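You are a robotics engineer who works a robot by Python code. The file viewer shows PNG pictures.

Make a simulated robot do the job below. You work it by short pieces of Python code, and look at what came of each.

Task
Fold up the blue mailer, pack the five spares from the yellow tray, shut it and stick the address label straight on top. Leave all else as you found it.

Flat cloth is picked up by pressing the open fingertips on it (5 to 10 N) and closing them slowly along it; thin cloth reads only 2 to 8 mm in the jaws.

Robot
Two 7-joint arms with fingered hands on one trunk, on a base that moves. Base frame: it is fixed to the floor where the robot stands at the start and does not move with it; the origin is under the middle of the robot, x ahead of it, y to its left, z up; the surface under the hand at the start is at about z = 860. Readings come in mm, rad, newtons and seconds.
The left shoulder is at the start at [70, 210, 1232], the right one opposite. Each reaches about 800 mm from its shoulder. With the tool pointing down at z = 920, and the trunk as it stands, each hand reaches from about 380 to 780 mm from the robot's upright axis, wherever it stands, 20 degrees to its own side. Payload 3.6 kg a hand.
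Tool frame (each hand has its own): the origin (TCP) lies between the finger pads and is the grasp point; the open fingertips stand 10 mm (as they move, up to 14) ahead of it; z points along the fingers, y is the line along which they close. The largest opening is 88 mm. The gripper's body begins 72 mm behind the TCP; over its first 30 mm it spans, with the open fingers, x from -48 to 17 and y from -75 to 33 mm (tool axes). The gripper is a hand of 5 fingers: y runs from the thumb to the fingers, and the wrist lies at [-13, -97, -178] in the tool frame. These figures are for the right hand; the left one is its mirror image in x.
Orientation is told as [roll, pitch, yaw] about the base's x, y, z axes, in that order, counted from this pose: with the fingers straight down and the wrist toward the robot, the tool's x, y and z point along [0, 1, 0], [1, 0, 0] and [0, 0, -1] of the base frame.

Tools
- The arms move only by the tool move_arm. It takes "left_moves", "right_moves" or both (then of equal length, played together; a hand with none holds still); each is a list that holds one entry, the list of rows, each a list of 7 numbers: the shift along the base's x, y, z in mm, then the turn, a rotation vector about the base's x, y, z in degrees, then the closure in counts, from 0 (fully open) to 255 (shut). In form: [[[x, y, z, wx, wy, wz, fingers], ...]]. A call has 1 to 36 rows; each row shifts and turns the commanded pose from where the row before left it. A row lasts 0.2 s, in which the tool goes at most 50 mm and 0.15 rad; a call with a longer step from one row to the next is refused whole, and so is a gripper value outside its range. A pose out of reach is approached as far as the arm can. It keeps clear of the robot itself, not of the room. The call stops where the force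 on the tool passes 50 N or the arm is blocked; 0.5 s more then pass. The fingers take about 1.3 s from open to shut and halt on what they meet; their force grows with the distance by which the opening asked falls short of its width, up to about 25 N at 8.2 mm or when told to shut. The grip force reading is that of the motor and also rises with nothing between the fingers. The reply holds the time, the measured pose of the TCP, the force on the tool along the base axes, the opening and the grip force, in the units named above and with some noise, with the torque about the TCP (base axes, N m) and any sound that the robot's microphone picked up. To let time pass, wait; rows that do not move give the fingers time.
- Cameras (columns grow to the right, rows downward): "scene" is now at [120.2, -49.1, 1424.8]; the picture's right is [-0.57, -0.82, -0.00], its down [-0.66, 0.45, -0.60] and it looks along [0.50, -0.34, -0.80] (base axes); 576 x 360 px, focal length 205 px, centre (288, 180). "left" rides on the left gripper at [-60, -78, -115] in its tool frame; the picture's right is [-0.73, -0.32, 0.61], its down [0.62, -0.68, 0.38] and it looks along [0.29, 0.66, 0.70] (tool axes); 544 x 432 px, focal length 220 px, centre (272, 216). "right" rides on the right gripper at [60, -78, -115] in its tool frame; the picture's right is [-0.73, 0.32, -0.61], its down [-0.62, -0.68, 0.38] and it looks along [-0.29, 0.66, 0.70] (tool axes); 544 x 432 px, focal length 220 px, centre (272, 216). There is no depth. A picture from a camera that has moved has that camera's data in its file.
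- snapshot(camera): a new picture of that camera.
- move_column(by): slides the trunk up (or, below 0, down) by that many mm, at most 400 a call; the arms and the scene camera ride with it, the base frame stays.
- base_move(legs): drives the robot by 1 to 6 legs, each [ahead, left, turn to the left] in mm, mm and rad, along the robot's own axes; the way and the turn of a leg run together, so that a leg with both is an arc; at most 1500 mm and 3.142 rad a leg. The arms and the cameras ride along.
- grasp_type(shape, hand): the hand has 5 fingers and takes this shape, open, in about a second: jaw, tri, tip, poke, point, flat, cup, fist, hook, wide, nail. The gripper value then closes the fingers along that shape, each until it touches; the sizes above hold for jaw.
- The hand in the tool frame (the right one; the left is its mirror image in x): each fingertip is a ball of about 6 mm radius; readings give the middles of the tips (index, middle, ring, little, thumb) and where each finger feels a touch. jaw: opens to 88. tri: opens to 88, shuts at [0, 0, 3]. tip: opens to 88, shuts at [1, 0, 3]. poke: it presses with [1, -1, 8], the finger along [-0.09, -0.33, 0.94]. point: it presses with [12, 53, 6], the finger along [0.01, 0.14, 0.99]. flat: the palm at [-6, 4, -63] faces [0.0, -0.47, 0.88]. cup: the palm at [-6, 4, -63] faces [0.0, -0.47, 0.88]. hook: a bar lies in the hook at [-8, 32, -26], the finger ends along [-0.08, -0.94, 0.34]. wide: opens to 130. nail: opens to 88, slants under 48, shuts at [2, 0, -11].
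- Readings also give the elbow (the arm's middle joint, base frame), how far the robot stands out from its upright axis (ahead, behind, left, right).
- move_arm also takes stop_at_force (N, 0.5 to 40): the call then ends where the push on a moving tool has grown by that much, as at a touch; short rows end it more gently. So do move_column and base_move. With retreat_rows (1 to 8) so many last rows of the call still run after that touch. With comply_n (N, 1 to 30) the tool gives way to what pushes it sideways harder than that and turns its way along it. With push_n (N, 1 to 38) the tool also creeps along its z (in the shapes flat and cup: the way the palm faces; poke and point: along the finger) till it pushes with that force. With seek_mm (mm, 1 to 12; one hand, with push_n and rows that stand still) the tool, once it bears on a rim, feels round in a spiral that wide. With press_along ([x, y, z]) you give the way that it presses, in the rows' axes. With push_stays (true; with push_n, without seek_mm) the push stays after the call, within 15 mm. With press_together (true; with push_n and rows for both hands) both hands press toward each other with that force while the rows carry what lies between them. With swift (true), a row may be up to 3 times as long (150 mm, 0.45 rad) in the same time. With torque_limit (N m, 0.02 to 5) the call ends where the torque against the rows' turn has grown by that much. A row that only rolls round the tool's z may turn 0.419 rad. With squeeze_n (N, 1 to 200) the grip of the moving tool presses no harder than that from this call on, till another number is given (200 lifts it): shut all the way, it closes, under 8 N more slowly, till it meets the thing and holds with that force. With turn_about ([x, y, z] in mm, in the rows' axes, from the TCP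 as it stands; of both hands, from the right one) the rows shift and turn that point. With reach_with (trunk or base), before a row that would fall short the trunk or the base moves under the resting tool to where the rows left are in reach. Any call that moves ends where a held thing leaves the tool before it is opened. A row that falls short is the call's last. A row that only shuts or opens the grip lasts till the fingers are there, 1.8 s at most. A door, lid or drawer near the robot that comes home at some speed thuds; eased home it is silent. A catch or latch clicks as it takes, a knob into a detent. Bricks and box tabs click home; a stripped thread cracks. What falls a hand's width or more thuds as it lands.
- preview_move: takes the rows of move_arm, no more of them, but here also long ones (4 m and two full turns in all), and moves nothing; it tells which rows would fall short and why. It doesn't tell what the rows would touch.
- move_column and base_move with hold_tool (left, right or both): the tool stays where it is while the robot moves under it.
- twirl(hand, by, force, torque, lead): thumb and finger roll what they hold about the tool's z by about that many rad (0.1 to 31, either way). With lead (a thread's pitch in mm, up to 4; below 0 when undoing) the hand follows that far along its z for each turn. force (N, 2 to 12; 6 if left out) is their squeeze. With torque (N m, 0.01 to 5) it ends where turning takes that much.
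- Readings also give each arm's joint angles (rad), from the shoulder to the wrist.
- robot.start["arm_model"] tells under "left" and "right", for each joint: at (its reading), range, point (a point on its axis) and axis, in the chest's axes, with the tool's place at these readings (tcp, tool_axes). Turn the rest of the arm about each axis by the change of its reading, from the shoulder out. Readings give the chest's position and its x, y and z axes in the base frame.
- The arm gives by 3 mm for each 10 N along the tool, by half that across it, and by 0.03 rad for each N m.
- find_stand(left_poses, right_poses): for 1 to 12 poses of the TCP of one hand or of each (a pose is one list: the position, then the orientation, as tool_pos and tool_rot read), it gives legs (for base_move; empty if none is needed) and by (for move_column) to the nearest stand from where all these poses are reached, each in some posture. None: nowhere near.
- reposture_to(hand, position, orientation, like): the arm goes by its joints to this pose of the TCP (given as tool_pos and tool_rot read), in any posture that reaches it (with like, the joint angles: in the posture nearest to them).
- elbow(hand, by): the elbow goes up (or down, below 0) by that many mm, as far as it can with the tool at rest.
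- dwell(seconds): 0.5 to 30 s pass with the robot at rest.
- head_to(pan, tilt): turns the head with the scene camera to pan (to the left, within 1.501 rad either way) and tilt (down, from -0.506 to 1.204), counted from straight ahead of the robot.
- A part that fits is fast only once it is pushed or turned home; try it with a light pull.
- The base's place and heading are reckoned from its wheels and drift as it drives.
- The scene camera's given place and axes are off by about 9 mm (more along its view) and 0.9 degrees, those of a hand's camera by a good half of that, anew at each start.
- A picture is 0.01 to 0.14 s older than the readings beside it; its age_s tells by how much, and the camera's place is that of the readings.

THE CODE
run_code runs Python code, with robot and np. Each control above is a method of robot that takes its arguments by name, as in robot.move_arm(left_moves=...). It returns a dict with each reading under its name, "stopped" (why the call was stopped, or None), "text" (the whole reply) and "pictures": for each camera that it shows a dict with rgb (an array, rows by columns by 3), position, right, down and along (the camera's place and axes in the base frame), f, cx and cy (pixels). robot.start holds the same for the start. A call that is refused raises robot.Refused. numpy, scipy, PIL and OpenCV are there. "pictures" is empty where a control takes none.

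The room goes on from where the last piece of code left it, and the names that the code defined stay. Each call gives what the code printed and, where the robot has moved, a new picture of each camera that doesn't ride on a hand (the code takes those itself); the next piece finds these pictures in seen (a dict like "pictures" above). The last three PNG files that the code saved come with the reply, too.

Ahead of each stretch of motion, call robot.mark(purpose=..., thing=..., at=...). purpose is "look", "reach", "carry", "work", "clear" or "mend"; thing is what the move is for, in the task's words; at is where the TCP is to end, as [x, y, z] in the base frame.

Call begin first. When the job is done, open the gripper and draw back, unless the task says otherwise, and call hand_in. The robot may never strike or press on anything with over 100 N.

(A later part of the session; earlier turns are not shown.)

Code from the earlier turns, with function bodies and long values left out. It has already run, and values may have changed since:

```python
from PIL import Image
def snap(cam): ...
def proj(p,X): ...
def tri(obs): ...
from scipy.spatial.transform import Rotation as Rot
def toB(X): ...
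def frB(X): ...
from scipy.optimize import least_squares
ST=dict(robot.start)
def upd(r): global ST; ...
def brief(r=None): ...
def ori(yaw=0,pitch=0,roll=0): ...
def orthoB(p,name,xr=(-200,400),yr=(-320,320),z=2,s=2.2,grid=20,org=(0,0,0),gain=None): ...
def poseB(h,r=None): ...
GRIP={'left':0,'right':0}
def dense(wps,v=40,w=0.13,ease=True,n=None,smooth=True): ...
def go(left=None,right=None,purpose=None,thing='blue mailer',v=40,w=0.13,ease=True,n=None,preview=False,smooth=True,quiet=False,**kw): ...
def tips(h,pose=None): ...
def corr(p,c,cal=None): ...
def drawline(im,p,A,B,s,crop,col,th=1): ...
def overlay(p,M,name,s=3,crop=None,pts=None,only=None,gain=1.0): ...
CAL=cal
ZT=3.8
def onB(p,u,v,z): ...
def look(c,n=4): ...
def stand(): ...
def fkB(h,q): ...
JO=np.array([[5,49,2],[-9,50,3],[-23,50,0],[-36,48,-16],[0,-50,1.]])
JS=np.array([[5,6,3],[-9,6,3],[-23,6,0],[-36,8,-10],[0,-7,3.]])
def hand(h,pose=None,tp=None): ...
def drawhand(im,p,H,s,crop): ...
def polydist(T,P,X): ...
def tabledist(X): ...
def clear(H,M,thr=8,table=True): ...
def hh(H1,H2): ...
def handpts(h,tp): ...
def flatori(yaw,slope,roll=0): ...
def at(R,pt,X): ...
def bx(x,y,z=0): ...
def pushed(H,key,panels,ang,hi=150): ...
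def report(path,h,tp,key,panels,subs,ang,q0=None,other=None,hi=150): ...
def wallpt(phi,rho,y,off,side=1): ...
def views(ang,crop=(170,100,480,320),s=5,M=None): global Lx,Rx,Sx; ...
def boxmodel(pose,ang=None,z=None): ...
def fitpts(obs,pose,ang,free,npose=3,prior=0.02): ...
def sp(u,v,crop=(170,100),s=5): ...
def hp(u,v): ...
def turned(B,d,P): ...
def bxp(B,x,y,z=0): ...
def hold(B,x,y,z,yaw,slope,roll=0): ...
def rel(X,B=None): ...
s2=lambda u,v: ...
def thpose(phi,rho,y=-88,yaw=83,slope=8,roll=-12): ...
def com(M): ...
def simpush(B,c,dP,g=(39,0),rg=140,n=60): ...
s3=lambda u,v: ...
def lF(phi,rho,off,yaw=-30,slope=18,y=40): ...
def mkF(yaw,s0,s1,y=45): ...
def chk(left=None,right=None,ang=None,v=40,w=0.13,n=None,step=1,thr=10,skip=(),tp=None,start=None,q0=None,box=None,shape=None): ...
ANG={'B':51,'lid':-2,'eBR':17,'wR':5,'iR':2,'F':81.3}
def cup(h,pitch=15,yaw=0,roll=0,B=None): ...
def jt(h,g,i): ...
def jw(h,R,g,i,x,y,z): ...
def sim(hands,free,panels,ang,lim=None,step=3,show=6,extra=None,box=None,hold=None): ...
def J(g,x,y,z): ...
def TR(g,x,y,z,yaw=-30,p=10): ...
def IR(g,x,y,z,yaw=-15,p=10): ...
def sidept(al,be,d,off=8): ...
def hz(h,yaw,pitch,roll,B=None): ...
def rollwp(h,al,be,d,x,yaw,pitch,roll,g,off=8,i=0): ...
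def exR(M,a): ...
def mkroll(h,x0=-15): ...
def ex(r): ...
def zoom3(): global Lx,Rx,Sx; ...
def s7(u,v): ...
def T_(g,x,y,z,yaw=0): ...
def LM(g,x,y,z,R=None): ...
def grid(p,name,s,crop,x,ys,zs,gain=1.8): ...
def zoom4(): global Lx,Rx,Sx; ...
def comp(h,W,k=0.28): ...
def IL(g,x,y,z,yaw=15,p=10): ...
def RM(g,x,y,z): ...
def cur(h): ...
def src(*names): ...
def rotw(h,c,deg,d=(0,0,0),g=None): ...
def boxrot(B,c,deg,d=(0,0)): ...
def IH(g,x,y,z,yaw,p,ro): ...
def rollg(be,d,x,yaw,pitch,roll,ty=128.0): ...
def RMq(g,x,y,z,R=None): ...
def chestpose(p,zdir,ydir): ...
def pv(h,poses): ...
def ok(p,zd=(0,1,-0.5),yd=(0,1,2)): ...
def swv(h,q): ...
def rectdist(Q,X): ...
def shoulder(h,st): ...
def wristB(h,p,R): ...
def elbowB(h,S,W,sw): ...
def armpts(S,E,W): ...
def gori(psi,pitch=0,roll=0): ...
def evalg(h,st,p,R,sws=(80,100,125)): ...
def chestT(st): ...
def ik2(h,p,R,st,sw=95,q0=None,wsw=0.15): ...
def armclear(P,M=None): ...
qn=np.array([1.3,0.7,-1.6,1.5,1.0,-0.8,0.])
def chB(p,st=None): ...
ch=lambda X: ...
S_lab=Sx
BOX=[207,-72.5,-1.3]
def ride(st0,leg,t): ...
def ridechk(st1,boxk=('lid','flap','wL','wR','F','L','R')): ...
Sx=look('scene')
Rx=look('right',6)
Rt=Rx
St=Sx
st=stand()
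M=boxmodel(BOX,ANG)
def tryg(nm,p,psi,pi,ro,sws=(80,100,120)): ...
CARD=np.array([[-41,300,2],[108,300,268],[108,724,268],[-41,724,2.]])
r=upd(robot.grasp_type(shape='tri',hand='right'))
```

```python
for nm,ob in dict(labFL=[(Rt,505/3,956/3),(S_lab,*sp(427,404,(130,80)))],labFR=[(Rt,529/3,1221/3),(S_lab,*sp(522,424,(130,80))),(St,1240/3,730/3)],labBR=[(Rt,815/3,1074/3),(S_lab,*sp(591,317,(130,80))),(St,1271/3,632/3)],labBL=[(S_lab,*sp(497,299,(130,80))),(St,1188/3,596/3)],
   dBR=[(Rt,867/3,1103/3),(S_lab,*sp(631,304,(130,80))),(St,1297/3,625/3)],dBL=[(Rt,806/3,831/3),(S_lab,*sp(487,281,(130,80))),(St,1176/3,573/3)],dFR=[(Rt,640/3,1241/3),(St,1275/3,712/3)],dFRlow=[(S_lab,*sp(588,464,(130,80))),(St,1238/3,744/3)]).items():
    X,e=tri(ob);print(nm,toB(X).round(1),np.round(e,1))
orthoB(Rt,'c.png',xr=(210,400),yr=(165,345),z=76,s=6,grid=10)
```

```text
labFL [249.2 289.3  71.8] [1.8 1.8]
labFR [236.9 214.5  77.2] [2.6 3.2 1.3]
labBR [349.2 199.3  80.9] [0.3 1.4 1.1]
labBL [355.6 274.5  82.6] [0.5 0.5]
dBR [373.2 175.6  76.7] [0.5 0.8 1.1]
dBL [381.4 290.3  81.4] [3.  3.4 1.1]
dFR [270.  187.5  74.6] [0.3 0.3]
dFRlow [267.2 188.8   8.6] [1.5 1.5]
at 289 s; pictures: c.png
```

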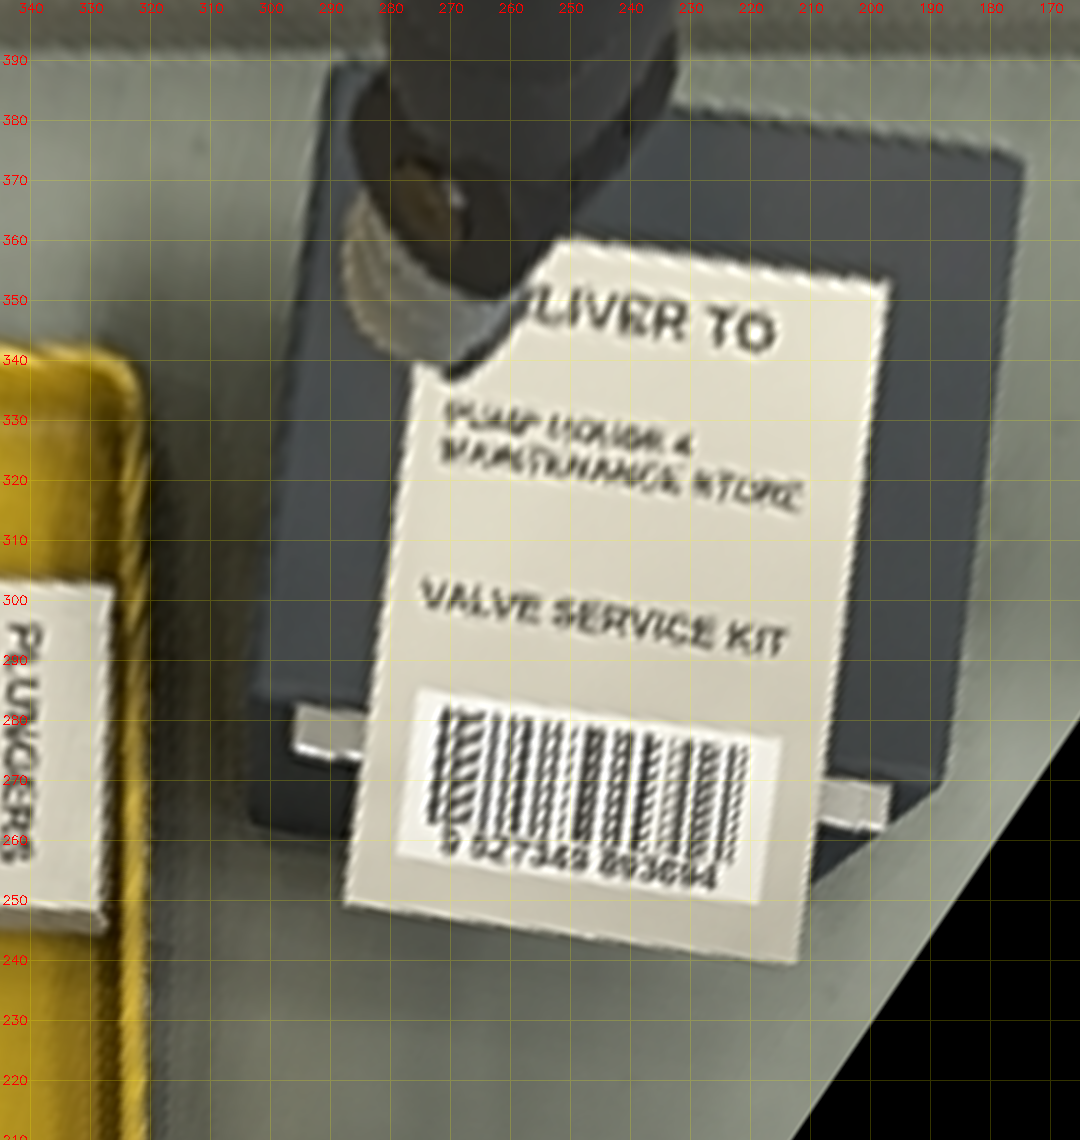

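```python
TO=np.array([[6,49,2.5],[-7,49.5,3.5],[-22,-6,-45],[-30,-7.5,-47],[0,-50,1.]]);TS=np.array([[6,6,3],[-7,6,3],[-22,-6,-45],[-30,-7.5,-47],[0,-7,3.]])
def tritips(g): return TO+(TS-TO)*g/255
def obb(X,c,half,yaw,z0,z1):
    q=(X-[c[0],c[1],0])@Rot.from_euler('z',yaw,degrees=True).as_matrix()
    d=np.c_[np.abs(q[:,0])-half[0],np.abs(q[:,1])-half[1],np.maximum(z0-q[:,2],q[:,2]-z1)]
    return np.linalg.norm(np.maximum(d,0),axis=1)+np.minimum(d.max(1),0)
OBST=dict(card=lambda X:rectdist(CARD,X)-2,disp=lambda X:np.minimum(obb(X,(326,239),(57,58),-7.4,0,78),obb(X,(301,242),(57,38),-7.4,74,80)),
  rim=lambda X:np.min([obb(X,(276,329),(100,3.5),0,0,21),obb(X,(276,656),(100,3.5),0,0,21),obb(X,(179,492),(3.5,167),0,0,21),obb(X,(373,492),(3.5,167),0,0,21)],axis=0),wall=lambda X:455-X[:,0],foot=lambda X:obb(X,(56,512),(97,212),0,0,6))
ITEM=dict(white=[(295,356),(33,23),-1,22],orange=[(267,453),(34,21),60.7,24],green=[(232,564),(33.5,24),47,22],tape=[(335,549),(27.5,27.5),0,17],tin=[(315,626),(25.5,25.5),0,20])
def itemdist(k,X):
    c,hf,yaw,zt=ITEM[k][:4]
    if k in('tape','tin'):
        d=np.c_[np.hypot(X[:,0]-c[0],X[:,1]-c[1])-hf[0],X[:,2]-zt];return np.linalg.norm(np.maximum(d,0),axis=1)+np.minimum(d.max(1),0)
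    return obb(X,c,hf,yaw,0,zt)
def itempts(k,p,R):
    c,hf,yaw,zt=ITEM[k][:4];Z=Rot.from_euler('z',yaw,degrees=True).as_matrix()
    if k in('tape','tin'): a=np.linspace(0,6.28,16);P=np.c_[hf[0]*np.cos(a),hf[0]*np.sin(a),0*a]
    else: P=np.array([[sx*hf[0],sy*hf[1],0] for sx in(-1,0,1) for sy in(-1,0,1)])@Z.T
    return (P+[c[0],c[1],5]-p)@R
def pchk(W,h='right',tp=tritips,start=None,held=None,skip=(),v=45,w=0.13,thr=25,sw=95,q0=None,ang=None,every=1,st=None):
    W=[start or cur(h)]+list(W);D=dense(W,v,w);M=boxmodel(BOX,ang or ANG);q=np.array(ST[h+'_joint angles']) if q0 is None else q0;print(len(D)-1,'rows');st=st or stand()
    for i,(p,R,g) in enumerate(D):
        if i%every and i!=len(D)-1: continue
        q,e,mg,P=ik2(h,p,R,st,sw=sw,q0=q);Xa,ra=armpts(P[1],P[3],P[5]);Hh=hand(h,(p,R),tp(g));X=np.r_[Hh[0],Xa];rr=np.r_[Hh[1],ra];N=np.r_[Hh[2],['upper']*21,['fore']*21]
        if held is not None: X=np.r_[X,held@R.T+p];rr=np.r_[rr,np.zeros(len(held))];N=np.r_[N,['item']*len(held)]
        o={}
        fs={**OBST,**{k:(lambda X,k=k:itemdist(k,X)) for k in ITEM},**{k:(lambda X,k=k:polydist(*M[k],X)[0]) for k in('F','B','iL','iR','sL','sR','lid','flap','wL','wR')}}
        for k,f in fs.items():
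            if k in skip: continue
            d=f(X)-rr;j=d.argmin()
            if d[j]<(thr if k in('card','disp','wL','wR','lid','flap','wall') else 9):o[k]=f'{N[j]}{d[j]:.0f}'
        print(i,p.round().astype(int).tolist(),f'e{e:.0f} q{mg[1]}:{mg[0]:.2f} sw{swv(h,q)[0]:.0f}',o)
    return q
def gp(k,psi,ro=0,pi=0,z=16.5,dz=0,g=0,off=(0,0)):
    c=ITEM[k][0];R=ori(psi,pi,ro);return (np.array([c[0]+off[0],c[1]+off[1],z+dz],float),R,g)
G=gp('white',-1,8,off=(0,2));pre=(G[0]+[0,2,45],G[1],0)
q=pchk([(np.array([288,350,130.]),ori(8,0,5),0),pre,G],skip=('white',))
held=itempts('white',*G[:2]);Rp_=ori(BOX[2],0,8)
Wc=[(G[0]+[0,3,45],G[1],255),(np.array([285,345,112.]),G[1],255),(np.array([262,240,122.]),G[1],255),(np.array([222,110,122.]),Rp_,255),(bx(2,76,100),Rp_,255),(bx(0,74,40),Rp_,255),(bx(0,74,15),Rp_,255)]
q=pchk([(a,b,60) for a,b,c in Wc],start=(G[0],G[1],60),held=held,skip=('white',),q0=q)
```

```text
10 rows
0 [281, 313, 226] e0 q4:0.22 sw95 {}
1 [281, 316, 224] e0 q4:0.22 sw95 {}
2 [281, 322, 217] e0 q4:0.21 sw95 {}
3 [282, 329, 202] e0 q4:0.20 sw98 {}
4 [284, 336, 183] e0 q4:0.20 sw102 {}
5 [286, 343, 159] e0 q4:0.22 sw107 {}
6 [288, 349, 133] e0 q4:0.25 sw111 {}
7 [292, 356, 100] e0 q6:0.25 sw113 {}
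8 [295, 360, 59] e0 q6:0.25 sw115 {'disp': 'little21'}
9 [295, 359, 30] e0 q6:0.26 sw114 {'disp': 'palm7'}
10 [295, 358, 16] e0 q6:0.26 sw113 {'disp': 'palm2'}
16 rows
0 [295, 358, 16] e0 q6:0.26 sw113 {'disp': 'palm2', 'rim': 'item-0'}
1 [295, 360, 30] e0 q6:0.26 sw114 {'disp': 'palm8', 'rim': 'item2'}
2 [295, 361, 58] e0 q6:0.25 sw115 {'disp': 'little22'}
3 [290, 353, 100] e0 q6:0.22 sw114 {}
4 [281, 334, 115] e0 q6:0.20 sw112 {}
5 [274, 298, 120] e0 q4:0.13 sw107 {}
6 [265, 255, 122] e1 q4:0.06 sw101 {}
7 [255, 217, 122] e5 q4:0.03 sw103 {}
8 [243, 181, 122] e14 q4:0.03 sw105 {}
9 [230, 145, 122] e17 q4:0.03 sw96 {}
10 [222, 109, 122] e12 q4:0.03 sw94 {'wL': 'middle24'}
11 [217, 64, 119] e0 q4:0.05 sw97 {}
12 [213, 20, 113] e0 q4:0.15 sw112 {}
13 [210, 3, 101] e0 q4:0.20 sw116 {}
14 [209, 2, 63] e0 q4:0.26 sw111 {}
15 [209, 1, 32] e0 q2:0.27 sw109 {}
16 [209, 1, 19] e0 q2:0.27 sw108 {}
at 289 s; pictures: none, as the robot has not moved
```

```python
for dz in(70,110):
    st=list(stand());st[3]+=dz;print('trunk +',dz)
    tryg('tin',(315,626,16),18,0,18);tryg('tin',(315,626,16),18,0,25);tryg('tape',(335,549,16),75,0,0);tryg('tape',(335,549,16),75,0,10);tryg('green',(232,564,16),47,0,10);tryg('white',(295,360,16),0,0,0)
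    tryg('pass',(238,165,118),0,0,0);tryg('pass',(238,165,118),20,6,0);tryg('placeL',bx(0,74,15),0,0,0);tryg('placeR',bx(0,-40,15),0,0,0);tryg('placeR',bx(0,-40,15),0,0,10);tryg('tinP',bx(0,12,33),0,0,22)
```

```text
trunk + 70
tin 18 0 18 [(79, 14, 165, 0.61, 0), (99, 37, 187, 0.58, 0), (119, 61, 224, 0.33, 0)]
tin 18 0 25 [(80, 23, 150, 0.66, 0), (99, 41, 172, 0.63, 0), (119, 61, 210, 0.33, 0)]
tape 75 0 0 [(80, 62, 117, 0.79, 0), (99, 77, 139, 0.74, 0), (119, 90, 177, 0.38, 0)]
tape 75 0 10 [(80, 53, 127, 0.73, 0), (99, 67, 144, 0.77, 0), (119, 79, 173, 0.3, 0)]
green 47 0 10 [(80, 42, 103, 0.63, 0), (99, 52, 136, 0.62, 0), (119, 52, 193, 0.28, 0)]
white 0 0 0 [(91, 55, 75, 0.1, 0), (107, 55, 85, 0.19, 0), (118, 55, 112, 0.26, 0)]
pass 0 0 0 [(105, 102, 145, 0.07, 0), (105, 102, 145, 0.07, 0), (120, 102, 145, 0.07, 0)]
pass 20 6 0 [(101, 136, 122, 0.16, 0), (102, 136, 122, 0.16, 0), (120, 136, 122, 0.16, 0)]
placeL 0 0 0 [(121, 224, 136, 0.03, 2), (129, 224, 137, 0.09, 1), (137, 224, 137, 0.22, 0)]
placeR 0 0 0 [(95, 224, 137, 0.12, 0), (105, 224, 137, 0.16, 0), (119, 224, 137, 0.14, 0)]
placeR 0 0 10 [(94, 224, 136, 0.12, 0), (105, 224, 136, 0.17, 0), (115, 224, 136, 0.13, 0)]
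tinP 0 0 22 [(97, 224, 135, 0.13, 0), (104, 224, 135, 0.17, 0), (118, 224, 136, 0.14, 0)]
trunk + 110
tin 18 0 18 [(79, 7, 195, 0.54, 0), (99, 36, 214, 0.51, 0), (119, 53, 244, 0.31, 0)]
tin 18 0 25 [(79, 12, 181, 0.59, 0), (99, 37, 199, 0.56, 0), (119, 56, 230, 0.32, 0)]
tape 75 0 0 [(80, 54, 148, 0.74, 0), (99, 74, 166, 0.73, 0), (119, 91, 196, 0.39, 0)]
tape 75 0 10 [(80, 40, 164, 0.68, 0), (99, 58, 176, 0.65, 0), (115, 69, 191, 0.27, 0)]
green 47 0 10 [(80, 32, 127, 0.72, 0), (99, 46, 158, 0.61, 0), (119, 48, 208, 0.28, 0)]
white 0 0 0 [(85, 50, 94, 0.15, 0), (103, 52, 96, 0.22, 0), (119, 53, 128, 0.28, 0)]
pass 0 0 0 [(83, 102, 145, 0.16, 0), (99, 102, 145, 0.16, 0), (113, 102, 145, 0.16, 0)]
pass 20 6 0 [(110, 136, 122, 0.23, 0), (111, 136, 122, 0.23, 0), (120, 136, 122, 0.23, 0)]
placeL 0 0 0 [(150, 250, 136, 0.21, 1), (150, 250, 136, 0.23, 1), (151, 250, 137, 0.25, 0)]
placeR 0 0 0 [(152, 250, 136, 0.03, 4), (153, 250, 136, 0.03, 3), (153, 250, 136, 0.03, 2)]
placeR 0 0 10 [(162, 250, 135, 0.03, 3), (167, 250, 135, 0.16, 1), (168, 250, 135, 0.21, 1)]
tinP 0 0 22 [(154, 250, 135, 0.03, 3), (155, 250, 135, 0.03, 2), (162, 250, 135, 0.18, 1)]
at 289 s; pictures: none, as the robot has not moved
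```

```python
st=stand()
G=gp('white',0,1,off=(0,5));pre=(G[0]+[0,1,42],G[1],0)
Wa=[(np.array([290,355,125.]),ori(8,4,1),0),pre]
q=pchk(Wa+[G],skip=('white',),every=2)
held=itempts('white',*G[:2]);Rp_=ori(BOX[2]+1,0,1)
Wc=[(G[0]+[0,3,40],G[1],255),(np.array([288,350,108.]),ori(3,6,1),255),(np.array([268,250,122.]),ori(6,18,1),255),(np.array([228,125,122.]),ori(4,20,1),255),(bx(4,80,100),ori(BOX[2]+1,6,1),255),(bx(0,79,45),Rp_,255),(bx(0,79,14),Rp_,255)]
q=pchk([(a,b,60) for a,b,c in Wc],start=(G[0],G[1],60),held=held,skip=('white',),q0=q)
_=go(right=Wa+[G]+Wc,preview=True,v=48)
```

```text
9 rows
0 [281, 313, 226] e0 q4:0.22 sw95 {}
2 [282, 326, 214] e0 q4:0.22 sw96 {}
4 [286, 344, 171] e0 q4:0.25 sw107 {}
6 [292, 358, 109] e0 q6:0.24 sw115 {}
8 [295, 362, 32] e0 q6:0.21 sw117 {'disp': 'palm19'}
9 [295, 361, 16] e0 q6:0.21 sw117 {'disp': 'palm13'}
15 rows
0 [295, 361, 16] e0 q6:0.21 sw117 {'disp': 'palm13', 'rim': 'item-0'}
1 [295, 363, 31] e0 q6:0.21 sw118 {'disp': 'palm20', 'rim': 'item2'}
2 [295, 364, 61] e0 q6:0.20 sw118 {}
3 [289, 353, 104] e0 q6:0.24 sw115 {}
4 [283, 328, 115] e0 q6:0.25 sw112 {'disp': 'item20'}
5 [275, 284, 121] e0 q6:0.24 sw107 {'disp': 'item21'}
6 [266, 241, 122] e0 q6:0.20 sw102 {'disp': 'item21'}
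7 [253, 202, 122] e0 q6:0.13 sw96 {'disp': 'item20'}
8 [239, 164, 122] e0 q4:0.18 sw104 {'disp': 'item23'}
9 [228, 125, 122] e0 q4:0.17 sw102 {'wL': 'middle18'}
10 [222, 77, 120] e0 q4:0.15 sw96 {'wL': 'middle16'}
11 [217, 29, 114] e0 q4:0.18 sw95 {'lid': 'middle21', 'wL': 'middle25'}
12 [213, 7, 103] e0 q4:0.18 sw100 {}
13 [209, 7, 64] e0 q4:0.20 sw105 {}
14 [209, 6, 32] e0 q4:0.25 sw105 {}
15 [209, 6, 18] e0 q2:0.28 sw104 {}
29 rows; every row is in reach
right fingertips at the last pose, as now bent (base frame): [[611.0, -416.0, 874.0], [609.0, -430.0, 873.0], [552.0, -432.0, 923.0], [549.0, -442.0, 928.0], [514.0, -401.0, 875.0]]
at 291 s; pictures: scene
```

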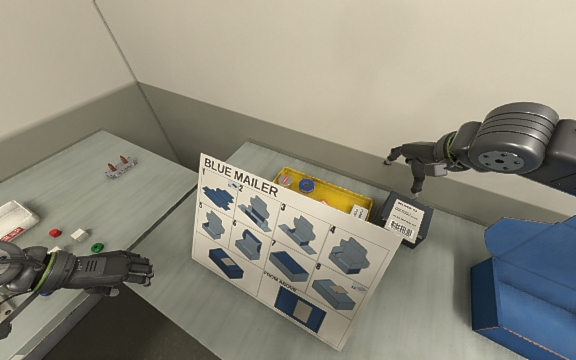

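```python
def itemlines(im,p,s,crop):
    for k,(c,hf,yaw,zt) in ((k,v[:4]) for k,v in ITEM.items()):
        Z=Rot.from_euler('z',yaw,degrees=True).as_matrix()
        if k in('tape','tin'): a=np.linspace(0,2*np.pi,25)[:-1];P=np.c_[hf[0]*np.cos(a),hf[0]*np.sin(a),0*a]
        else: P=np.array([[hf[0],hf[1],0],[hf[0],-hf[1],0],[-hf[0],-hf[1],0],[-hf[0],hf[1],0]])@Z.T
        P=P+[c[0],c[1],zt]
        for i in range(len(P)): drawline(im,p,P[i],P[(i+1)%len(P)],s,np.array(crop),(255,0,255))
        if len(P)==4:
            for X in P: drawline(im,p,X,np.r_[X[:2],4.5],s,np.array(crop),(255,0,255))
def rview(M=None,crop=(0,0,544,432),s=3,name='c.png',gain=1.0):
    global Rx
    Rx=look('right',4);im=overlay(Rx,M,None,s,crop,gain=gain).copy();itemlines(im,Rx,s,crop);Image.fromarray(im).save(name)
def armnow(h='right'):
    P=fkB(h,ST[h+'_joint angles'])[2];print('swivel',round(swv(h,ST[h+'_joint angles'])[0]),armclear(P,boxmodel(BOX,ANG)))
r=go(right=Wa,purpose='reach',thing='white spare box',v=40);armnow();rview()
```

```text
t 293.5 stopped None
left B [-153.5  741.6   88.1] rot [-0.005 -0.003 -0.964] F [ 0.1  0.2 -0.4] gap 49.9 gf 0.1 q [ 1.    1.94 -1.56  2.33 -1.07  0.71  1.88]
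right B [294.  362.6  56.8] rot [ 0.016 -0.002 -0.219] F [ 0.4 -0.4 -0.2] gap 81.1 gf 0.2 q [ 1.57  0.87 -2.04  2.11  0.66 -1.35  1.98]
 err right [-1.   0.6 -1.7] [-0.1 -0.1 -0.2]
["right joints allow a turn about the tool's z of: [1.571, -1.222]"]
swivel 105 {'card': 38, 'box': 69}
at 294 s; pictures: scene, c.png
```

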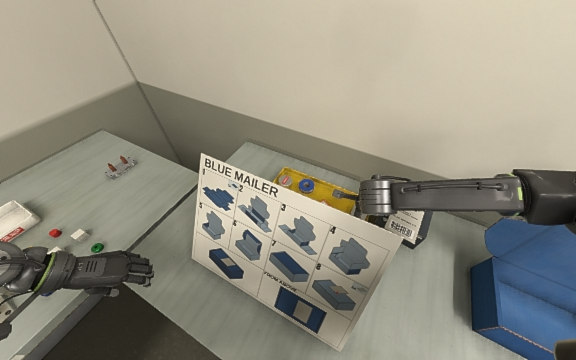

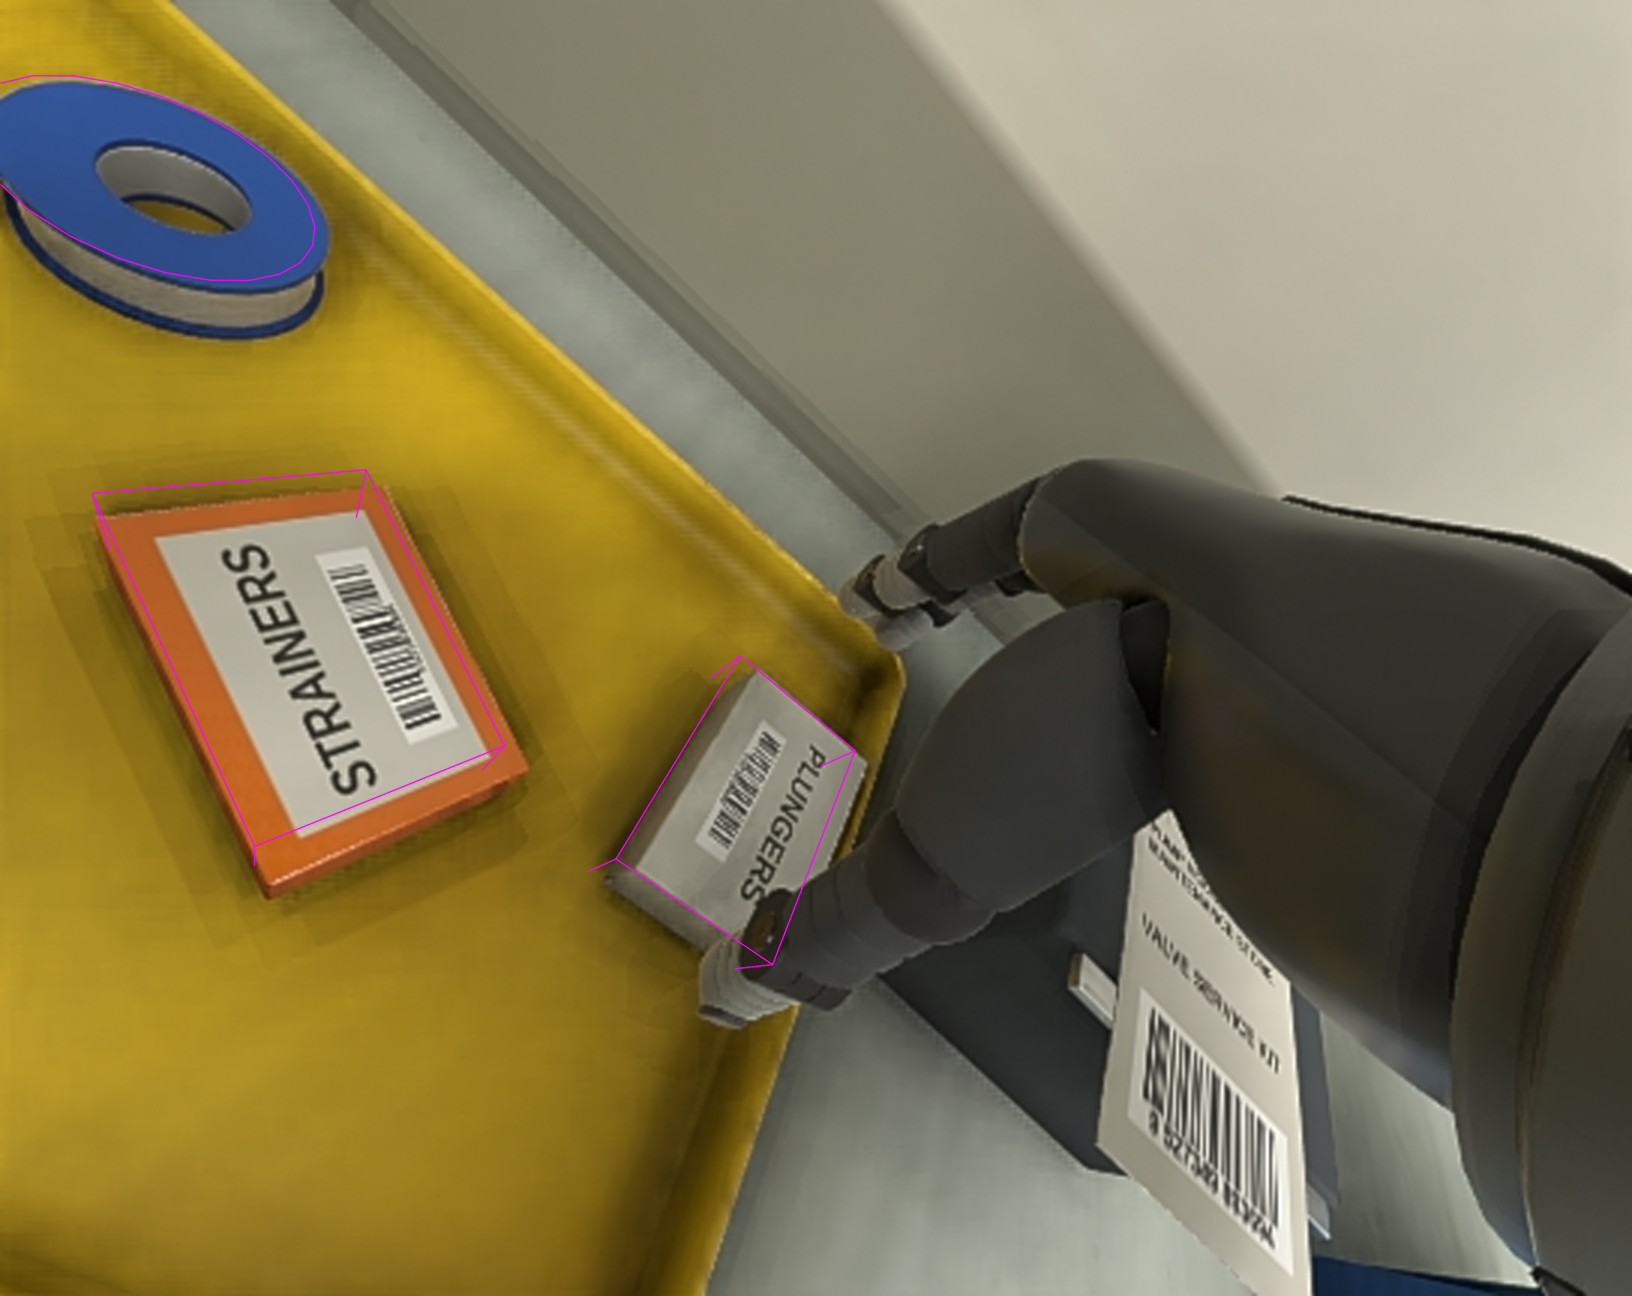

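```python
Rw=Rx
A8=lambda u,v:(45+u/8,80+v/8);B8=lambda u,v:(95+u/8,160+v/8);C3=lambda u,v:(u/3,v/3)
COR=dict(o1=(A8(718,725),C3(100,518)),o2=(A8(975,830),C3(380,488)),o3=(A8(850,1143),C3(527,766)),o4=(A8(555,1055),C3(266,890)),
 w1=(B8(457,688),C3(636,872)),w2=(B8(838,634),C3(759,671)),w3=(B8(890,868),C3(866,764)),tape=(A8(1043,524),C3(173,188)),lab=(C3(505,956),C3(1099,1143)),bar=(C3(573,906),C3(1076,955)))
for k,(a,b) in COR.items():
    X,e=tri([(Rt,*a),(Rw,*b)]);print(k,toB(X).round(1),np.round(e,1),onB(Rt,*a,22).round(1),onB(Rw,*b,22).round(1))
print(CAL,toB(Rw['position']).round())
t=tips('right');print([ (proj(Rw,frB(x))*3).round().tolist() for x in t])
```

```text
o1 [256.9 480.1  43.4] [1.3 1.3] [263.4 494.4  22. ] [263.3 489.9  22. ]
o2 [298.5 467.3  29.6] [1.8 1.8] [302.7 473.1  22. ] [301.6 468.5  22. ]
o3 [264.7 407.8  34.2] [0.9 0.9] [269.  412.5  22. ] [268.5 406.8  22. ]
o4 [227.1 426.5  36.8] [0.9 0.9] [230.2 432.7  22. ] [227.8 427.9  22. ]
w1 [260.  377.2  32.2] [1. 1.] [263.7 380.   22. ] [262.4 374.2  22. ]
w2 [324.  374.4  30. ] [1.8 1.8] [329.5 377.4  22. ] [328.4 371.4  22. ]
w3 [323.1 330.9  27.7] [1.2 1.2] [327. 332.  22.] [326.2 327.3  22. ]
tape [334.4 547.7  18.3] [1.6 1.6] [332.7 546.8  22. ] [331.  542.4  22. ]
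lab [248.2 288.2  78.2] [0.6 0.6] [263.2 285.8  22. ] [269.5 208.2  22. ]
bar [276.8 296.1  76.4] [1.8 1.8] [294.2 294.8  22. ] [318.5 224.1  22. ]
{'scene': array([ 0.76056903, -5.04607901,  5.17551673, -0.2030636 ,  0.07825742,
       -0.48391189]), 'left': array([ 4.9495126 , -5.06529609, -9.29903235, -0.24861421,  0.80126638,
       -0.13571617]), 'right': array([-1.35091859,  6.72868877,  2.50467848,  0.24825001, -0.14991834,
       -0.19349871])} [213. 416. 168.]
[[845.0, 595.0], [884.0, 627.0], [1056.0, 766.0], [1112.0, 797.0], [716.0, 970.0]]
at 294 s; pictures: none, as the robot has not moved
```

```python
def snapavg(cam,n=6):
    ps=[snap(cam) for i in range(n)];p=dict(ps[0]);p['rgb']=np.mean([q['rgb'].astype(float) for q in ps],axis=0)
    p['position']=np.mean([q['position'] for q in ps],axis=0);R=Rot.from_matrix([np.c_[q['right'],q['down'],q['along']] for q in ps]).mean().as_matrix();p['right'],p['down'],p['along']=R.T
    p['spread']=np.std([q['position'] for q in ps],axis=0);return p
Rw2=snapavg('right',8);print(Rw2['spread'],(corr(Rw2,'right')['position']-Rw['position']).round(1))
ITEM['white'][0]=(294,354);ITEM['orange'][0]=(266,451);ITEM['tape'][0]=(334,547);ITEM['green'][0]=(231,562);ITEM['tin'][0]=(314,624)
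G=gp('white',-1,1,off=(0,5),z=17)
def grab(G,thing,gw,v=22,sq=12,via=()):
    r=go(right=list(via)+[G],purpose='reach',thing=thing,v=v,quiet=True,squeeze_n=sq);print(r['stopped'],poseB('right')[0].round(1),np.round(r['right_contact_force'],1),r.get('right_touch'))
    if r['stopped'] or r['right_contact_force'][2]>6: return r
    r=upd(robot.move_arm(right_moves=[[[0,0,0,0,0,0,255]]]));GRIP['right']=255;brief(r);ex(r);print(r['right_fingertips']);return r
r=grab(G,'white spare box',66);rview()
```

```text
[4.33012702e-02 1.77635684e-15 0.00000000e+00] [ 0.1 -0.   0.2]
None [294.6 358.8  17.7] [ 0.1 -0.4  0.3] None
t 298.6 stopped None
left B [-153.3  741.7   88.1] rot [-0.007 -0.004 -0.965] F [-0.8 -0.3  0. ] gap 49.9 gf 0.0 q [ 1.01  1.95 -1.55  2.33 -1.07  0.71  1.88]
right B [294.6 358.9  17.9] rot [ 0.016 -0.001 -0.225] F [ 0.6 -0.2  0.1] gap 71.0 gf 0.9 q [ 1.5   0.84 -2.09  2.05  0.58 -1.3   2.04]
['left_mean force: [0.06, 0.02, -0.21]', 'right_mean force: [0.0, -0.11, -0.34]', 'right_touch: [-, [-7.2, 32.2, 4.1], -, -, -]', "right joints allow a turn about the tool's z of: [1.571, -1.222]"]
[[8.1, 45.6, 3.3], [-8.1, 37.4, 4.2], [-21.2, -5.8, -47.5], [-31.1, -6.7, -51.7], [0.5, -41.4, 1.8]]
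at 299 s; pictures: scene, c.png
```

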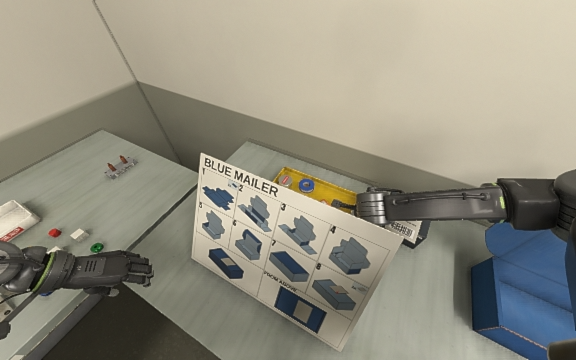

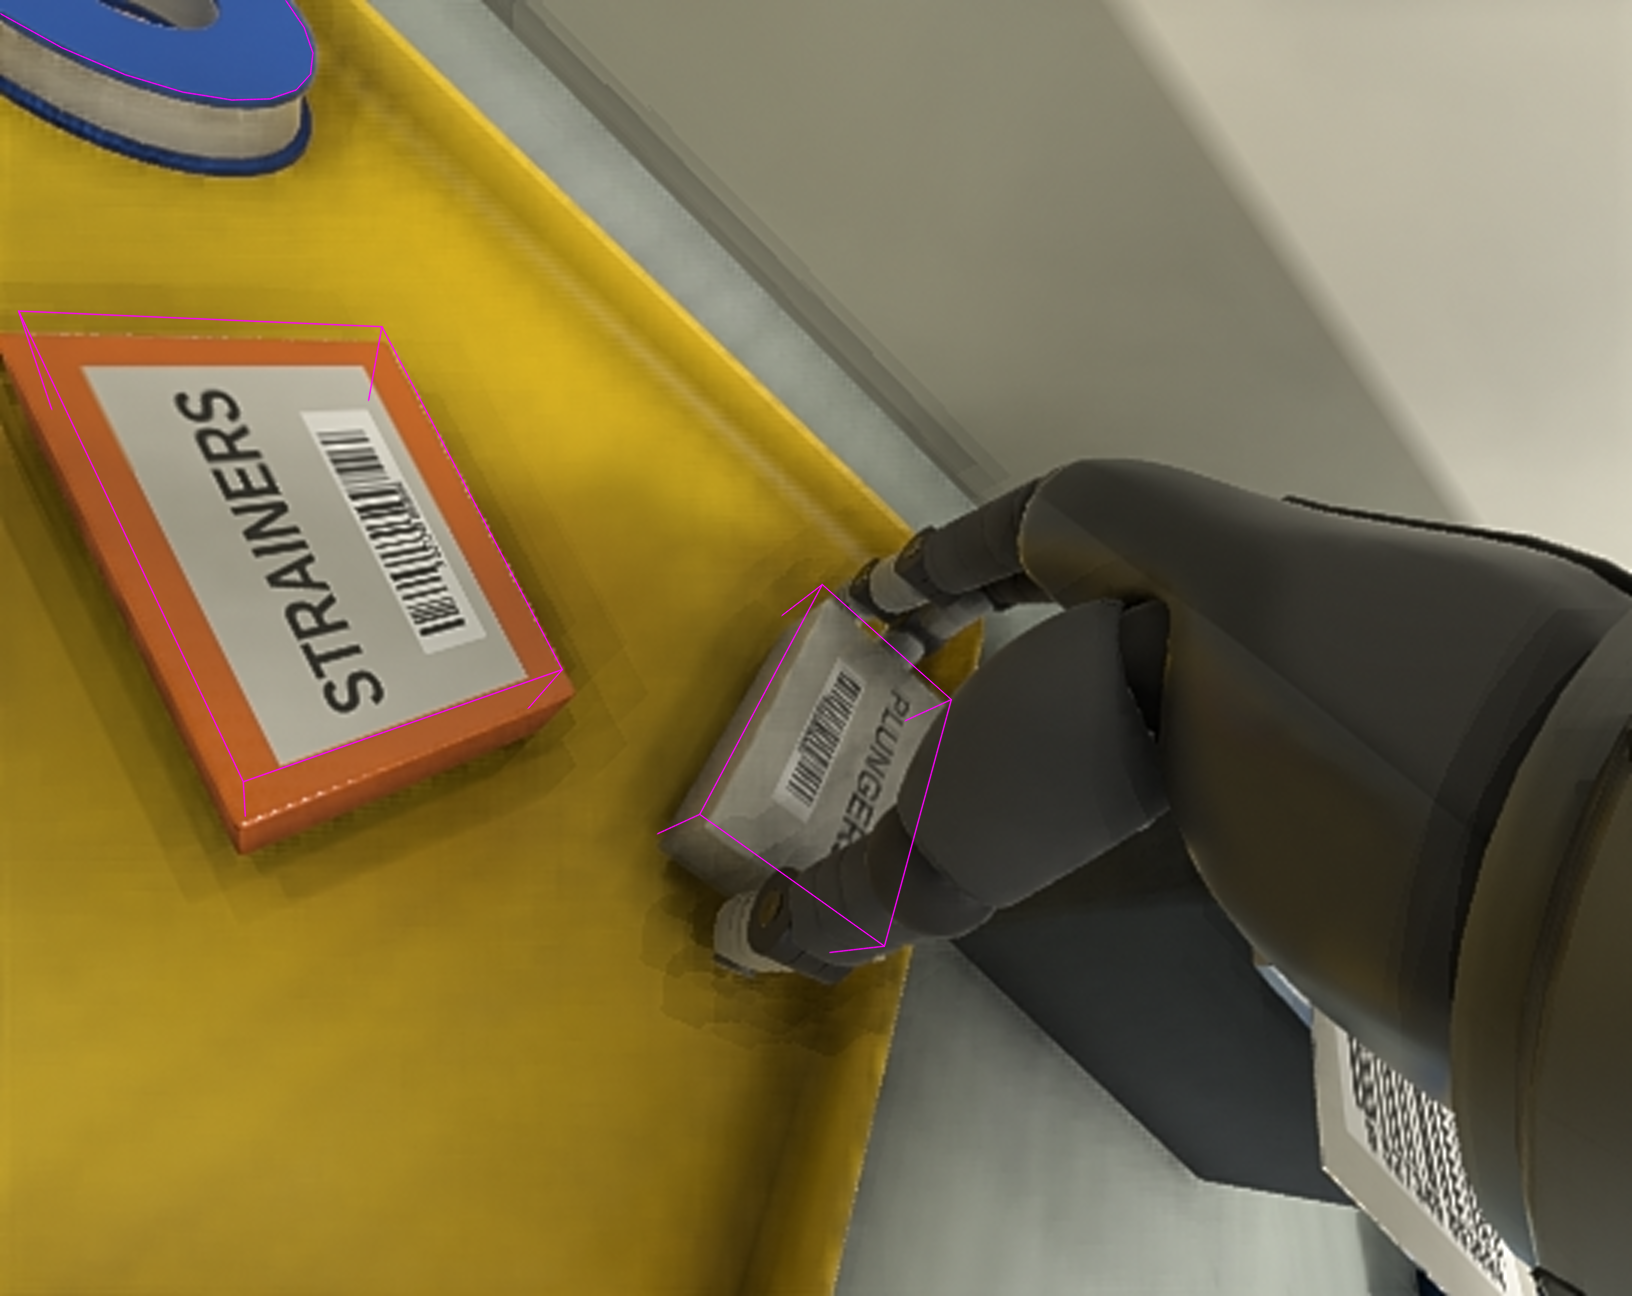

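```python
r=upd(robot.move_arm(right_moves=[[[0,0,0,0,0,0,255]]*4]));brief(r);ex(r);print(r['right_fingertips'])
```

```text
t 299.9 stopped None
left B [-153.3  741.8   88.1] rot [-0.007 -0.004 -0.965] F [ 0.1 -0.7  0.1] gap 49.9 gf 0.0 q [ 1.01  1.95 -1.55  2.33 -1.07  0.71  1.88]
right B [294.6 359.   17.9] rot [ 0.016 -0.001 -0.225] F [0.4 0.4 0.1] gap 66.6 gf 12.5 q [ 1.5   0.84 -2.09  2.05  0.58 -1.3   2.04]
['left_mean force: [0.16, 0.06, -0.18]', 'right_mean force: [-0.07, -0.18, 0.22]', 'right_touch: [[6.4, 33.0, -6.6], [-6.5, 33.1, 3.2], -, -, [-0.5, -31.9, 2.9]]', "right joints allow a turn about the tool's z of: [1.571, -1.222]"]
[[6.8, 38.8, 4.8], [-8.1, 36.2, 2.5], [-20.7, -6.2, -53.8], [-30.3, -6.3, -57.0], [0.1, -36.3, 2.5]]
at 300 s; pictures: scene
```

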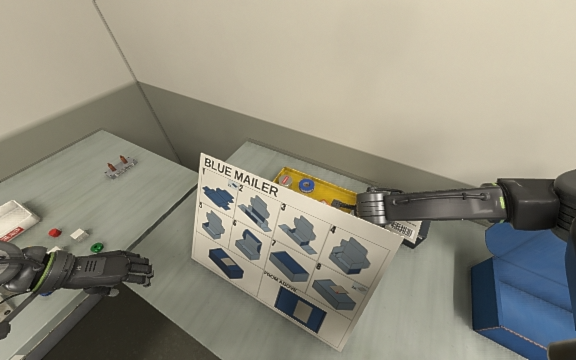

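```python
p0,R0=poseB('right');Rp_=ori(BOX[2],0,1)
Wc=[(p0+[0,3,40],R0,255),(np.array([288,350,108.]),ori(3,6,1),255),(np.array([264,250,122.]),ori(6,18,1),255),(np.array([217,125,122.]),ori(4,22,1),255),(bx(2,80,100),ori(BOX[2]+1,7,1),255),(bx(0,79,48),Rp_,255),(bx(0,79,19.3-ZT),Rp_,255)]
_=go(right=Wc,preview=True,v=45)
r=go(right=Wc,purpose='carry',thing='white spare box',v=45);armnow()
rview(boxmodel(BOX,ANG))
```

```text
15 rows; every row is in reach
right fingertips at the last pose, as now bent (base frame): [[603.0, -415.0, 874.0], [596.0, -429.0, 876.0], [552.0, -433.0, 931.0], [550.0, -443.0, 935.0], [528.0, -404.0, 876.0]]
t 304.1 stopped None
left B [-152.9  740.4   89. ] rot [-0.005 -0.005 -0.964] F [ 1.  -0.3  0.6] gap 49.9 gf 0.1 q [ 1.01  1.95 -1.55  2.33 -1.06  0.72  1.88]
right B [210.8   6.9  19. ] rot [ 0.023 -0.001 -0.245] F [ 0.2 -0.1 -2. ] gap 66.6 gf 11.7 q [ 1.7   2.29 -2.28  2.25  0.55 -0.68  0.94]
 err right [ 2.   0.4 -0.3] [ 0.3 -0.1 -0.4]
['right_touch: [[6.8, 33.6, -4.6], [-6.9, 33.0, 3.7], -, -, [0.5, -31.9, 2.8]]', "right joints allow a turn about the tool's z of: [0.698, -0.524]"]
swivel 103 {'card': 189, 'box': 138}
at 304 s; pictures: scene, c.png
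```

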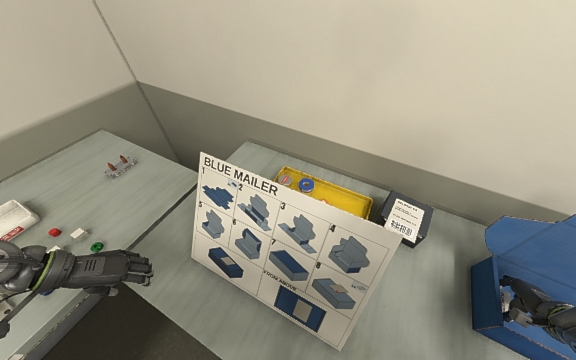

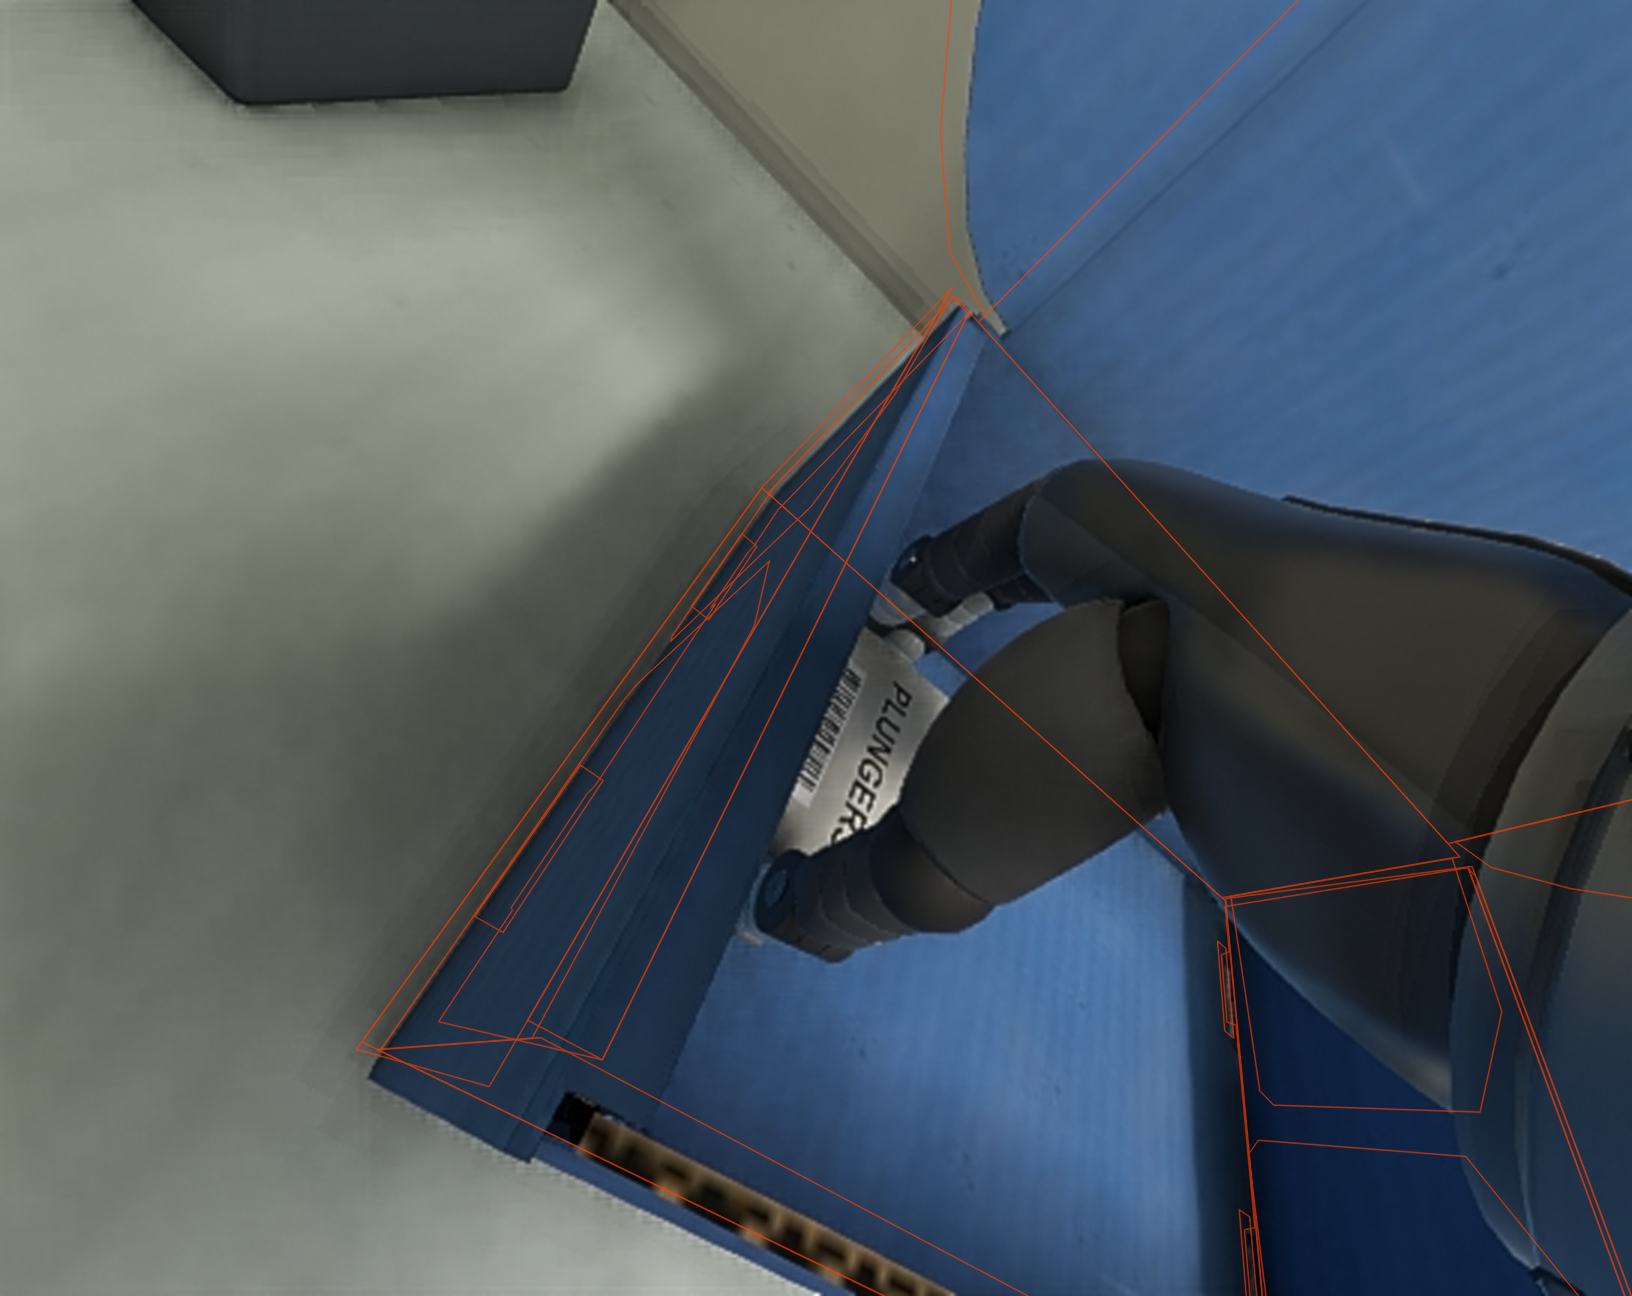

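```python
Rp1=Rx;BOX1=list(BOX)
def recal(p,d):
    R=np.c_[p['right'],p['down'],p['along']];q=dict(p);q['position']=p['position']+R@d[:3];R=R@Rot.from_rotvec(np.radians(d[3:])).as_matrix();q['right'],q['down'],q['along']=R.T;return q
pts0={k:toB(tri([(Rt,*a),(Rw,*b)])[0]) for k,(a,b) in COR.items()}
tipsW=t.copy()
bobs=[(Rp1,(-77.5,122,-1.5),C3(370,1077)),(Rp1,(-77.5,122,76),C3(500,1150)),(Rp1,(77.5,122,76),C3(955,310)),(Rp1,(75.5,-113,1.5),C3(1186,868)),(Rp1,(79.5,110,76),C3(1003,333)),
      (St,(-77.5,122,-1.5),C3(1417,988)),(St,(77.5,122,-1.5),C3(1411,800)),(St,(77.5,122,76),C3(1474,770))]
keys=list(COR)
def fres(x,show=False):
    d=x[:6];B=list(x[6:9]);P=x[9:].reshape(-1,3);o=[];a,b=recal(Rt,d),recal(Rw,d)
    for k,X in zip(keys,P): o+=[proj(a,frB(X))-COR[k][0],proj(b,frB(X))-COR[k][1]]
    for i,uv in((0,(856,600)),(1,(893,632)),(4,(728,985))): o.append((proj(b,frB(tipsW[i]))-C3(*uv))*0.6)
    Z=Rot.from_euler('z',B[2],degrees=True).as_matrix()
    for p,X,uv in bobs: o.append((proj(recal(p,d) if p is Rp1 else p,frB(Z@X+[B[0],B[1],ZT]))-uv)*0.6)
    zs=dict(zip(keys,P[:,2]));ex_=[(zs[k]-25)/3 for k in('w1','w2','w3')]+[(zs['o1']-zs[k]) for k in('o2','o3','o4')]
    if show: print(np.linalg.norm(o,axis=1).round(1))
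    return np.r_[np.concatenate(o),ex_,(d[:3]+CAL['right'][:3])/6,(d[3:]+CAL['right'][3:])/0.6]
s=least_squares(fres,np.r_[np.zeros(6),BOX,np.concatenate([pts0[k] for k in keys])],loss='soft_l1');fres(s.x,True)
print('d',s.x[:6].round(2),'box',s.x[6:9].round(1));print({k:v.round(1).tolist() for k,v in zip(keys,s.x[9:].reshape(-1,3))})
```

```text
[0.6 0.2 0.5 0.2 0.3 0.2 0.8 0.2 0.4 0.2 0.7 0.3 0.1 0.1 0.2 0.1 0.6 0.3
 5.8 0.9 1.3 1.  0.8 1.3 0.9 2.7 8.6 2.  1.  1.  0.5]
d [-2.41 -4.72 -0.58 -1.02  0.33  0.08] box [205.4 -73.6  -1.4]
{'o1': [263.0, 490.0, 27.4], 'o2': [299.8, 468.9, 27.3], 'o3': [267.1, 410.0, 27.5], 'o4': [228.3, 430.9, 27.4], 'w1': [261.3, 378.3, 26.4], 'w2': [325.9, 374.7, 25.7], 'w3': [324.0, 330.8, 25.0], 'tape': [333.7, 544.6, 20.4], 'lab': [247.6, 289.0, 77.7], 'bar': [280.2, 294.4, 74.1]}
at 304 s; pictures: none, as the robot has not moved
```

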